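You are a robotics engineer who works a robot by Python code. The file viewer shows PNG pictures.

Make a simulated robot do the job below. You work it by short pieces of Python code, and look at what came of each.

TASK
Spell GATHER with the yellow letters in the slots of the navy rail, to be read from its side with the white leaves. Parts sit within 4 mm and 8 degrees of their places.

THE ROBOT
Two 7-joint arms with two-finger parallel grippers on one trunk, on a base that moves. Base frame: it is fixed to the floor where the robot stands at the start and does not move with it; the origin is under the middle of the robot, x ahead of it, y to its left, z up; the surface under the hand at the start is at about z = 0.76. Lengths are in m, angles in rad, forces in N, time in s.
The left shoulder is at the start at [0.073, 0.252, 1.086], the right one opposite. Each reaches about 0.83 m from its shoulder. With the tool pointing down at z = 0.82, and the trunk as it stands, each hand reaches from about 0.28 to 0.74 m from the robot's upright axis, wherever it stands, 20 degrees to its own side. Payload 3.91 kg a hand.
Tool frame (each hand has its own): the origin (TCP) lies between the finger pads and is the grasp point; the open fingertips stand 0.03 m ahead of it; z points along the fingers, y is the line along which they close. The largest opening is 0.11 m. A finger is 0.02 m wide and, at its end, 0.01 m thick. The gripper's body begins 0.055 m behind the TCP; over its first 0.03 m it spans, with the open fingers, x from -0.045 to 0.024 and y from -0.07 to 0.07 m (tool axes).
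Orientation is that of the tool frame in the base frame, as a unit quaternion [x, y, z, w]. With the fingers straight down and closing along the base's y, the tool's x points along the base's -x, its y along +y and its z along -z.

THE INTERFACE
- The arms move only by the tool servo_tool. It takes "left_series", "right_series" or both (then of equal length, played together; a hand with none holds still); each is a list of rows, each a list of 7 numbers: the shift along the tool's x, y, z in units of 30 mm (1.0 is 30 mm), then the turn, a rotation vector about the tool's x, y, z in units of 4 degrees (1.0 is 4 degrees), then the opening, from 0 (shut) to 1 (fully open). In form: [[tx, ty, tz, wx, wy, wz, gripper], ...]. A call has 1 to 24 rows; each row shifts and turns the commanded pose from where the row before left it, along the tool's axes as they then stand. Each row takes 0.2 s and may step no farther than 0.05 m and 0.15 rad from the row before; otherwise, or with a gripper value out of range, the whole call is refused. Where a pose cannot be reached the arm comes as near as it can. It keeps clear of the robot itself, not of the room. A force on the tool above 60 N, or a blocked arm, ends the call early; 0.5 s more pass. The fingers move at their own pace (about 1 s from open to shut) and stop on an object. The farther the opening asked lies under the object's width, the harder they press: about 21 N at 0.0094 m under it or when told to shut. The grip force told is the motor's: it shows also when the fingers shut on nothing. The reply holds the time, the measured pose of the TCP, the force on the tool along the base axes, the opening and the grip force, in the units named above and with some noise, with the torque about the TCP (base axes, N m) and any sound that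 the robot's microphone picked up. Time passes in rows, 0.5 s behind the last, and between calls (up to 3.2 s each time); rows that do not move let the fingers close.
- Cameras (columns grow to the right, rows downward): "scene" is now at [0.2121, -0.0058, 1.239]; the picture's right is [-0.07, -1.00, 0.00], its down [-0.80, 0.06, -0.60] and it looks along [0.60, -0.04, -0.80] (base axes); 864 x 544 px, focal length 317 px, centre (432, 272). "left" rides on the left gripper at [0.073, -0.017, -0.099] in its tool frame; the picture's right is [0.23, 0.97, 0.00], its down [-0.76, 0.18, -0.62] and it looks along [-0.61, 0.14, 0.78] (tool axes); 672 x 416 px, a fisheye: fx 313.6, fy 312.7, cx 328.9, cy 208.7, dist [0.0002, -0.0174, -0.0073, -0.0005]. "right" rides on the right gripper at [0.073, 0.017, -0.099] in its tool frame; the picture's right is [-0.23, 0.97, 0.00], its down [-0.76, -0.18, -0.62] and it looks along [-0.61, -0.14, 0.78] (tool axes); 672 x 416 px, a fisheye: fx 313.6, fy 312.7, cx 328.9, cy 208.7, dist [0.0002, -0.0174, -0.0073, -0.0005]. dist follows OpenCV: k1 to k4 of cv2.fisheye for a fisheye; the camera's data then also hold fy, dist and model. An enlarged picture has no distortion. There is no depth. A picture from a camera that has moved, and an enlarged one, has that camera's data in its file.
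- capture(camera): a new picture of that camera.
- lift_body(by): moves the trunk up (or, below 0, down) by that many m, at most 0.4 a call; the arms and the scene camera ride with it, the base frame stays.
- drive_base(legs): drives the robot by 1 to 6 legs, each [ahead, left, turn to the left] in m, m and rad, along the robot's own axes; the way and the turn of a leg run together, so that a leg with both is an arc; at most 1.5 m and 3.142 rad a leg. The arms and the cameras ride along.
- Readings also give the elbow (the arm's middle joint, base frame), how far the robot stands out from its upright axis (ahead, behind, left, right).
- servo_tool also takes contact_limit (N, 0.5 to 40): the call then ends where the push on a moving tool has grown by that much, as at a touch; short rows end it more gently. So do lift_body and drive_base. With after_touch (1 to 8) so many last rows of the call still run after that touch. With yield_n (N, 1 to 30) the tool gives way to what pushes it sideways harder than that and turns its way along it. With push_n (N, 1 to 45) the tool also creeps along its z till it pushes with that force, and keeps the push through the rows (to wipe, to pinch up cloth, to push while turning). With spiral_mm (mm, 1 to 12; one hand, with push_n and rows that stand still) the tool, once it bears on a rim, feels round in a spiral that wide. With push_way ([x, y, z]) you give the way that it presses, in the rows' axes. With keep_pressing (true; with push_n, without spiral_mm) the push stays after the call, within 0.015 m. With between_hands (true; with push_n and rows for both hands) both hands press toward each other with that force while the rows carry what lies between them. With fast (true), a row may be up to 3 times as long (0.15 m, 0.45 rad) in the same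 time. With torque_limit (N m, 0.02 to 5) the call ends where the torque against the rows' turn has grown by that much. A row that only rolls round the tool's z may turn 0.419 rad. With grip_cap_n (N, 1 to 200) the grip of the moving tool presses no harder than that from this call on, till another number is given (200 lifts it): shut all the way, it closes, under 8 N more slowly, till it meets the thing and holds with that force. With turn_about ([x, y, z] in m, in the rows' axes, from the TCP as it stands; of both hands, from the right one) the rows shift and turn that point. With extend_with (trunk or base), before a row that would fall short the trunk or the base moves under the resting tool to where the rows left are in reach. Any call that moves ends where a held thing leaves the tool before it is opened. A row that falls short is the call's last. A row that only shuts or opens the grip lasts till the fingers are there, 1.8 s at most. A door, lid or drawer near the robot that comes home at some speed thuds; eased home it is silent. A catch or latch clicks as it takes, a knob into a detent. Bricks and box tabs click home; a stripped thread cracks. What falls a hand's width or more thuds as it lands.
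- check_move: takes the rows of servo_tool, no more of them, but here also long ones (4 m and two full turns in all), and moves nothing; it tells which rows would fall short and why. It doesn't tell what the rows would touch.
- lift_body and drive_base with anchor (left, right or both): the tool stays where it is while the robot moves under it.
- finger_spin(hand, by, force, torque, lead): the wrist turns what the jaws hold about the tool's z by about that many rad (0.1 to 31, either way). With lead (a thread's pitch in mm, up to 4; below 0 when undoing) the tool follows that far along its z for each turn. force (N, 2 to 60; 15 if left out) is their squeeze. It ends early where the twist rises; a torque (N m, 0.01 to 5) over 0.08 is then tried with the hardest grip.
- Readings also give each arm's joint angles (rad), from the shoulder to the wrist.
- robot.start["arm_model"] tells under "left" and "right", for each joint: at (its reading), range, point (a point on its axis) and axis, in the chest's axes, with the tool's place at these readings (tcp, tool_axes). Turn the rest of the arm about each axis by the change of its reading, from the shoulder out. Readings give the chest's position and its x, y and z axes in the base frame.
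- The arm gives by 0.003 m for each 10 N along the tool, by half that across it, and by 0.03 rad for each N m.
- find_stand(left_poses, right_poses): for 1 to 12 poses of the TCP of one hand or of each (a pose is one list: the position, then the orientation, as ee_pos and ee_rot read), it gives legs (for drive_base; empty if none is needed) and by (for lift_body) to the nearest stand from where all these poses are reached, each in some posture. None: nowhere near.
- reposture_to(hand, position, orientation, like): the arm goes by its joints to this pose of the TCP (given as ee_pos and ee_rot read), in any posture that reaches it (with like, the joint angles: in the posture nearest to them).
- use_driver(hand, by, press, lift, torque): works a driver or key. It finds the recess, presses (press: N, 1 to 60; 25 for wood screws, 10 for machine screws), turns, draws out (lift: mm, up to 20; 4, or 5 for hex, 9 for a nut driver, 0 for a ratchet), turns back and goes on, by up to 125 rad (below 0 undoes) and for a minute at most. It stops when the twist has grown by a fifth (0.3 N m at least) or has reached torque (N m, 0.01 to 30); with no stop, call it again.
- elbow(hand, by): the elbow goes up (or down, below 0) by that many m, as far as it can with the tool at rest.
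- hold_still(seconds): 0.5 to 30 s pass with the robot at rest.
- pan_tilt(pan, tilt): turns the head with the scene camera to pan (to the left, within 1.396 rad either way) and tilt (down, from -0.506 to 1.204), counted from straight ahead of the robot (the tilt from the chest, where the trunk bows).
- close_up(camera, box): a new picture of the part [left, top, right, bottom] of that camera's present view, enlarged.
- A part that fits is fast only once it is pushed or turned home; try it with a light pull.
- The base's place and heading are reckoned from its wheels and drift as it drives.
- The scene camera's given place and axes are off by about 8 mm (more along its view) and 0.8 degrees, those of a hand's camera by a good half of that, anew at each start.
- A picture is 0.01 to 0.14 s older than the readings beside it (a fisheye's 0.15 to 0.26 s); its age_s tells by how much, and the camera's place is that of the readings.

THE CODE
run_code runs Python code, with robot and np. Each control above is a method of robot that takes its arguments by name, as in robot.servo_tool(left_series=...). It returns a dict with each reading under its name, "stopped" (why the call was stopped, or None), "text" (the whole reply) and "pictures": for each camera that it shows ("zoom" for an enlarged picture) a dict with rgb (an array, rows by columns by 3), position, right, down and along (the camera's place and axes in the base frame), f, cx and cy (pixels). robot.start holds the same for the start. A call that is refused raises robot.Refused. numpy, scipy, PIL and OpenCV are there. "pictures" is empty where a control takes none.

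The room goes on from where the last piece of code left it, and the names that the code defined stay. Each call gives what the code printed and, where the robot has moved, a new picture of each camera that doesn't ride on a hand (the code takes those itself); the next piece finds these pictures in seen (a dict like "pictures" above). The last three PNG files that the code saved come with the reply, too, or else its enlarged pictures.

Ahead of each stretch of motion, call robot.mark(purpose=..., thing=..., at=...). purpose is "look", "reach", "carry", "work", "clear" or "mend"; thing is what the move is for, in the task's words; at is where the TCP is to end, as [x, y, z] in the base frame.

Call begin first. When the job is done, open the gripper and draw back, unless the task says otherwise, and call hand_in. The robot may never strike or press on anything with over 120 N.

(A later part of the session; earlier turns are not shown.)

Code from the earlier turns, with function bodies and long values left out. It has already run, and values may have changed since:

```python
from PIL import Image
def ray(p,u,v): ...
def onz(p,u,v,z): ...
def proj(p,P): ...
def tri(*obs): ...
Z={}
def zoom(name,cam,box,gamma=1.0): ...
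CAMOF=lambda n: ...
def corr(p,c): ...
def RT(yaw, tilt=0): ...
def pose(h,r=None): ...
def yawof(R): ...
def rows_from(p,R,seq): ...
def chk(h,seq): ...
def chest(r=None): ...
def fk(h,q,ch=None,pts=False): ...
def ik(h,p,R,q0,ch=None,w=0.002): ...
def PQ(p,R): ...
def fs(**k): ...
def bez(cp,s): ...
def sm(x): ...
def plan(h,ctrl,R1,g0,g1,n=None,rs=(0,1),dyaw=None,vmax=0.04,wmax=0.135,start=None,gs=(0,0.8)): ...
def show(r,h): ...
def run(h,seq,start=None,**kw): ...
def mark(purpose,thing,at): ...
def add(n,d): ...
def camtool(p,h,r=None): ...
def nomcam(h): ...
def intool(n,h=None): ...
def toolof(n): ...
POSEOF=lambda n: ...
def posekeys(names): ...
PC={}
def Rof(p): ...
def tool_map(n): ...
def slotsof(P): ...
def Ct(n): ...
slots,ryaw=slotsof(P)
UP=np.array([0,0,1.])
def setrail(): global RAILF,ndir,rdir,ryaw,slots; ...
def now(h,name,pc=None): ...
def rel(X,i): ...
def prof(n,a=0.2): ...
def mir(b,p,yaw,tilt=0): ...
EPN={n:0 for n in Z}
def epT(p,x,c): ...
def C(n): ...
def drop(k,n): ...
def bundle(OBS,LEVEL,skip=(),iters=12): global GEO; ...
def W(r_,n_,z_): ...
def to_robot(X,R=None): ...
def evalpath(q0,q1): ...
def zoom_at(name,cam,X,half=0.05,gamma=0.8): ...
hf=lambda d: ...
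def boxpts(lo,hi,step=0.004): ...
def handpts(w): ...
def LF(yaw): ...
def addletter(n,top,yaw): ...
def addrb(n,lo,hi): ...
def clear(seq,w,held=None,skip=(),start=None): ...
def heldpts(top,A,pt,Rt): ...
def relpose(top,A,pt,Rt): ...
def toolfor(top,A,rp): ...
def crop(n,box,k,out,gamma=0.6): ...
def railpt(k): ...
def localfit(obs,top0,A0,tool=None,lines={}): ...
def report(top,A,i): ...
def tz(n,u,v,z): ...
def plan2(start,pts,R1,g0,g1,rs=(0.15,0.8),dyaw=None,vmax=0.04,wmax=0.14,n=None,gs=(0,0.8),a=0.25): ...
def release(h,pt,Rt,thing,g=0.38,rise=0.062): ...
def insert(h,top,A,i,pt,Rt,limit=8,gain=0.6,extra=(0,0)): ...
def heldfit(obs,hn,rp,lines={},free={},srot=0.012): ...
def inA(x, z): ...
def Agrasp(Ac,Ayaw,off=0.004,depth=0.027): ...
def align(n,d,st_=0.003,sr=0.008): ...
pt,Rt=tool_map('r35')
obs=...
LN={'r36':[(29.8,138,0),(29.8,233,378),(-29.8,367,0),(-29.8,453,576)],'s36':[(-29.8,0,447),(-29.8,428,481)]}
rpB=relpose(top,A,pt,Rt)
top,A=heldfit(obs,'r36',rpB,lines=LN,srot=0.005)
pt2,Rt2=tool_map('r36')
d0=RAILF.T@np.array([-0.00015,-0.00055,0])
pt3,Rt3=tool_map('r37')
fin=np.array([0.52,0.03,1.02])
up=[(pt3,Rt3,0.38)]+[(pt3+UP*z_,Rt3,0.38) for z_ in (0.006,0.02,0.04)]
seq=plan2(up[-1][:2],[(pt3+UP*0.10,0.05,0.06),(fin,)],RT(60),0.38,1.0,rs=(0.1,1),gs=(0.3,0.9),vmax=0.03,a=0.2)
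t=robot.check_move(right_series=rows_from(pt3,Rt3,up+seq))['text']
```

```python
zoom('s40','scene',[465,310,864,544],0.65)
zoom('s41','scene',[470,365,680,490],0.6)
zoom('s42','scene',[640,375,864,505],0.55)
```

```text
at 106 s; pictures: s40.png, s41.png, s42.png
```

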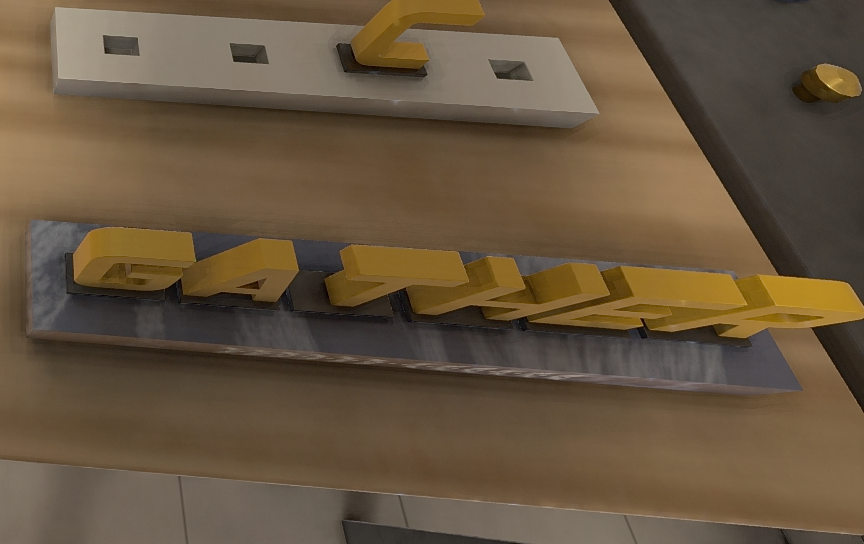

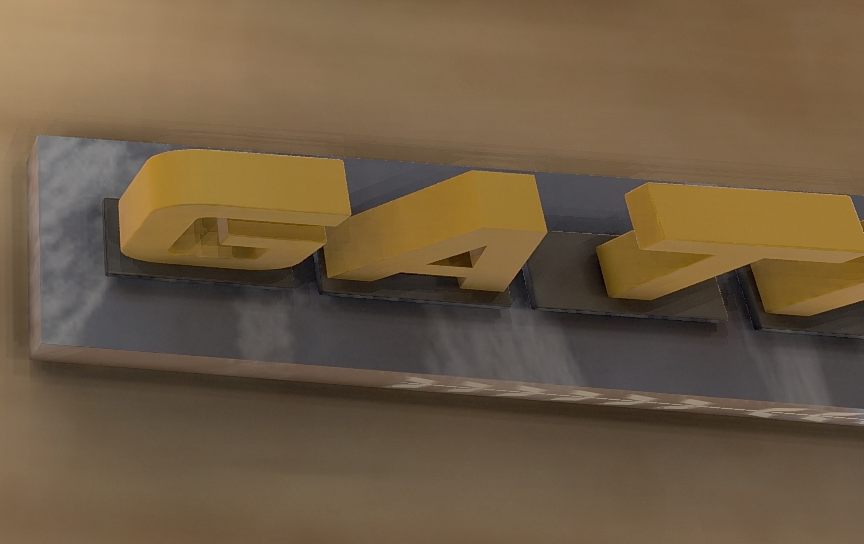

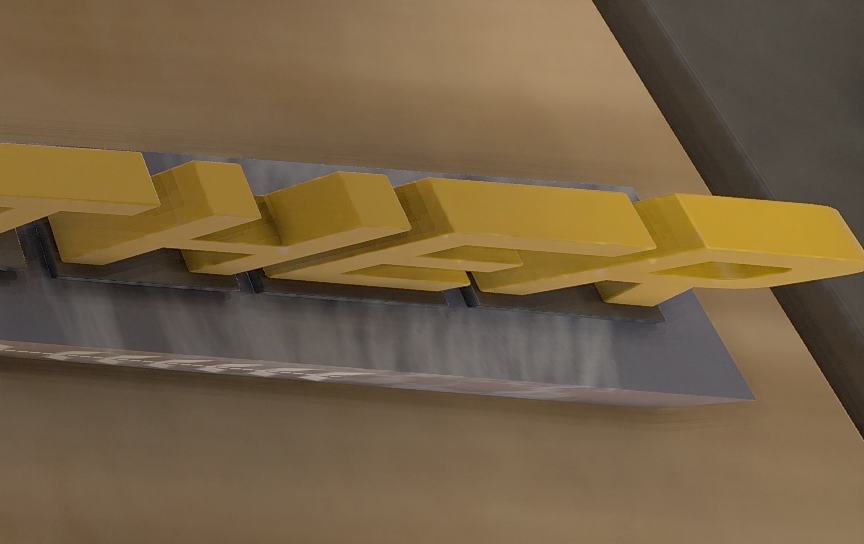

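```python
align('s41',{'railBL':(37,135),'railFL':(42,343)},0.001,0.001); align('s42',{'railFR':(756,399)},0.001,0.001)
for nm,n,i,pts,ex in [('G','s41',0,[(344,159),(351,215)],22.8),('A','s41',1,[(535,175),(547,232)],7.9),('T','s41',2,[(648,182),(664,240)],-25.6),('H','s42',3,[(386,175),(411,230)],25.6),('E','s42',4,[(625,193),(656,249)],25.6),('R','s42',5,[(676,194),(706,248)],-25.6)]:
    q=np.mean([rel(onz(C(n),u,v,slots[i][2]+0.077),i) for u,v in pts],0); print(nm,'offset along, across (mm):',round(q[0]-ex,1),round(q[1],1))
Z['r43']=robot.capture(camera='right')['pictures']['right']; Image.fromarray(Z['r43']['rgb']).resize((1344,832),Image.LANCZOS).save('full.png')
zoom_at('l43','left',slots[2]+UP*0.04,0.2,0.7)
```

```text
s41 [ 0.0001 -0.0004  0.0003  0.0002  0.0001  0.    ] [ 1.   0.1 -0.8 -0.4]
s42 [-0.0001 -0.0004  0.0003  0.0002 -0.0002 -0.0002] [-0.  -0.3]
G offset along, across (mm): 0.8 0.4
A offset along, across (mm): 1.0 -0.1
T offset along, across (mm): -0.3 0.2
H offset along, across (mm): 0.5 -0.6
E offset along, across (mm): -0.8 -0.8
R offset along, across (mm): -0.1 0.2
at 106 s; pictures: full.png, l43.png
```

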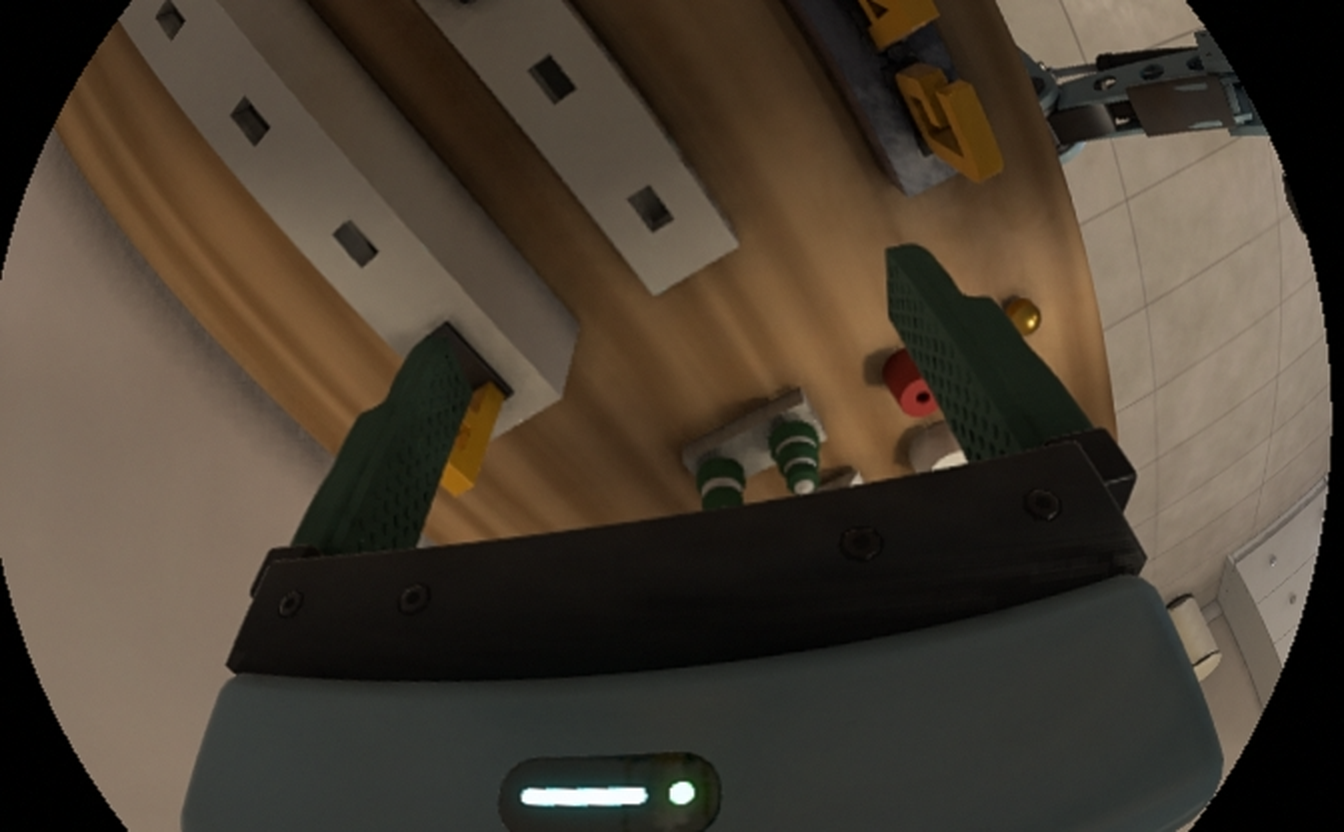

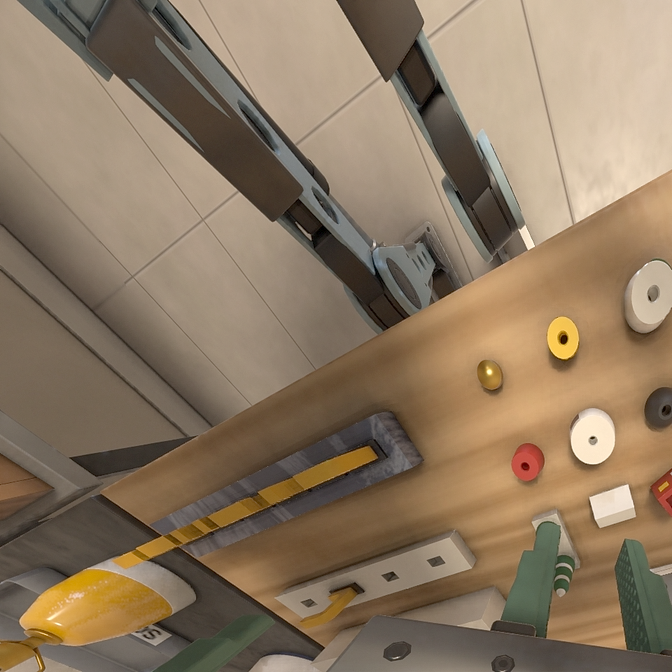

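Request:
hand_in()

```text
Handed in.
```

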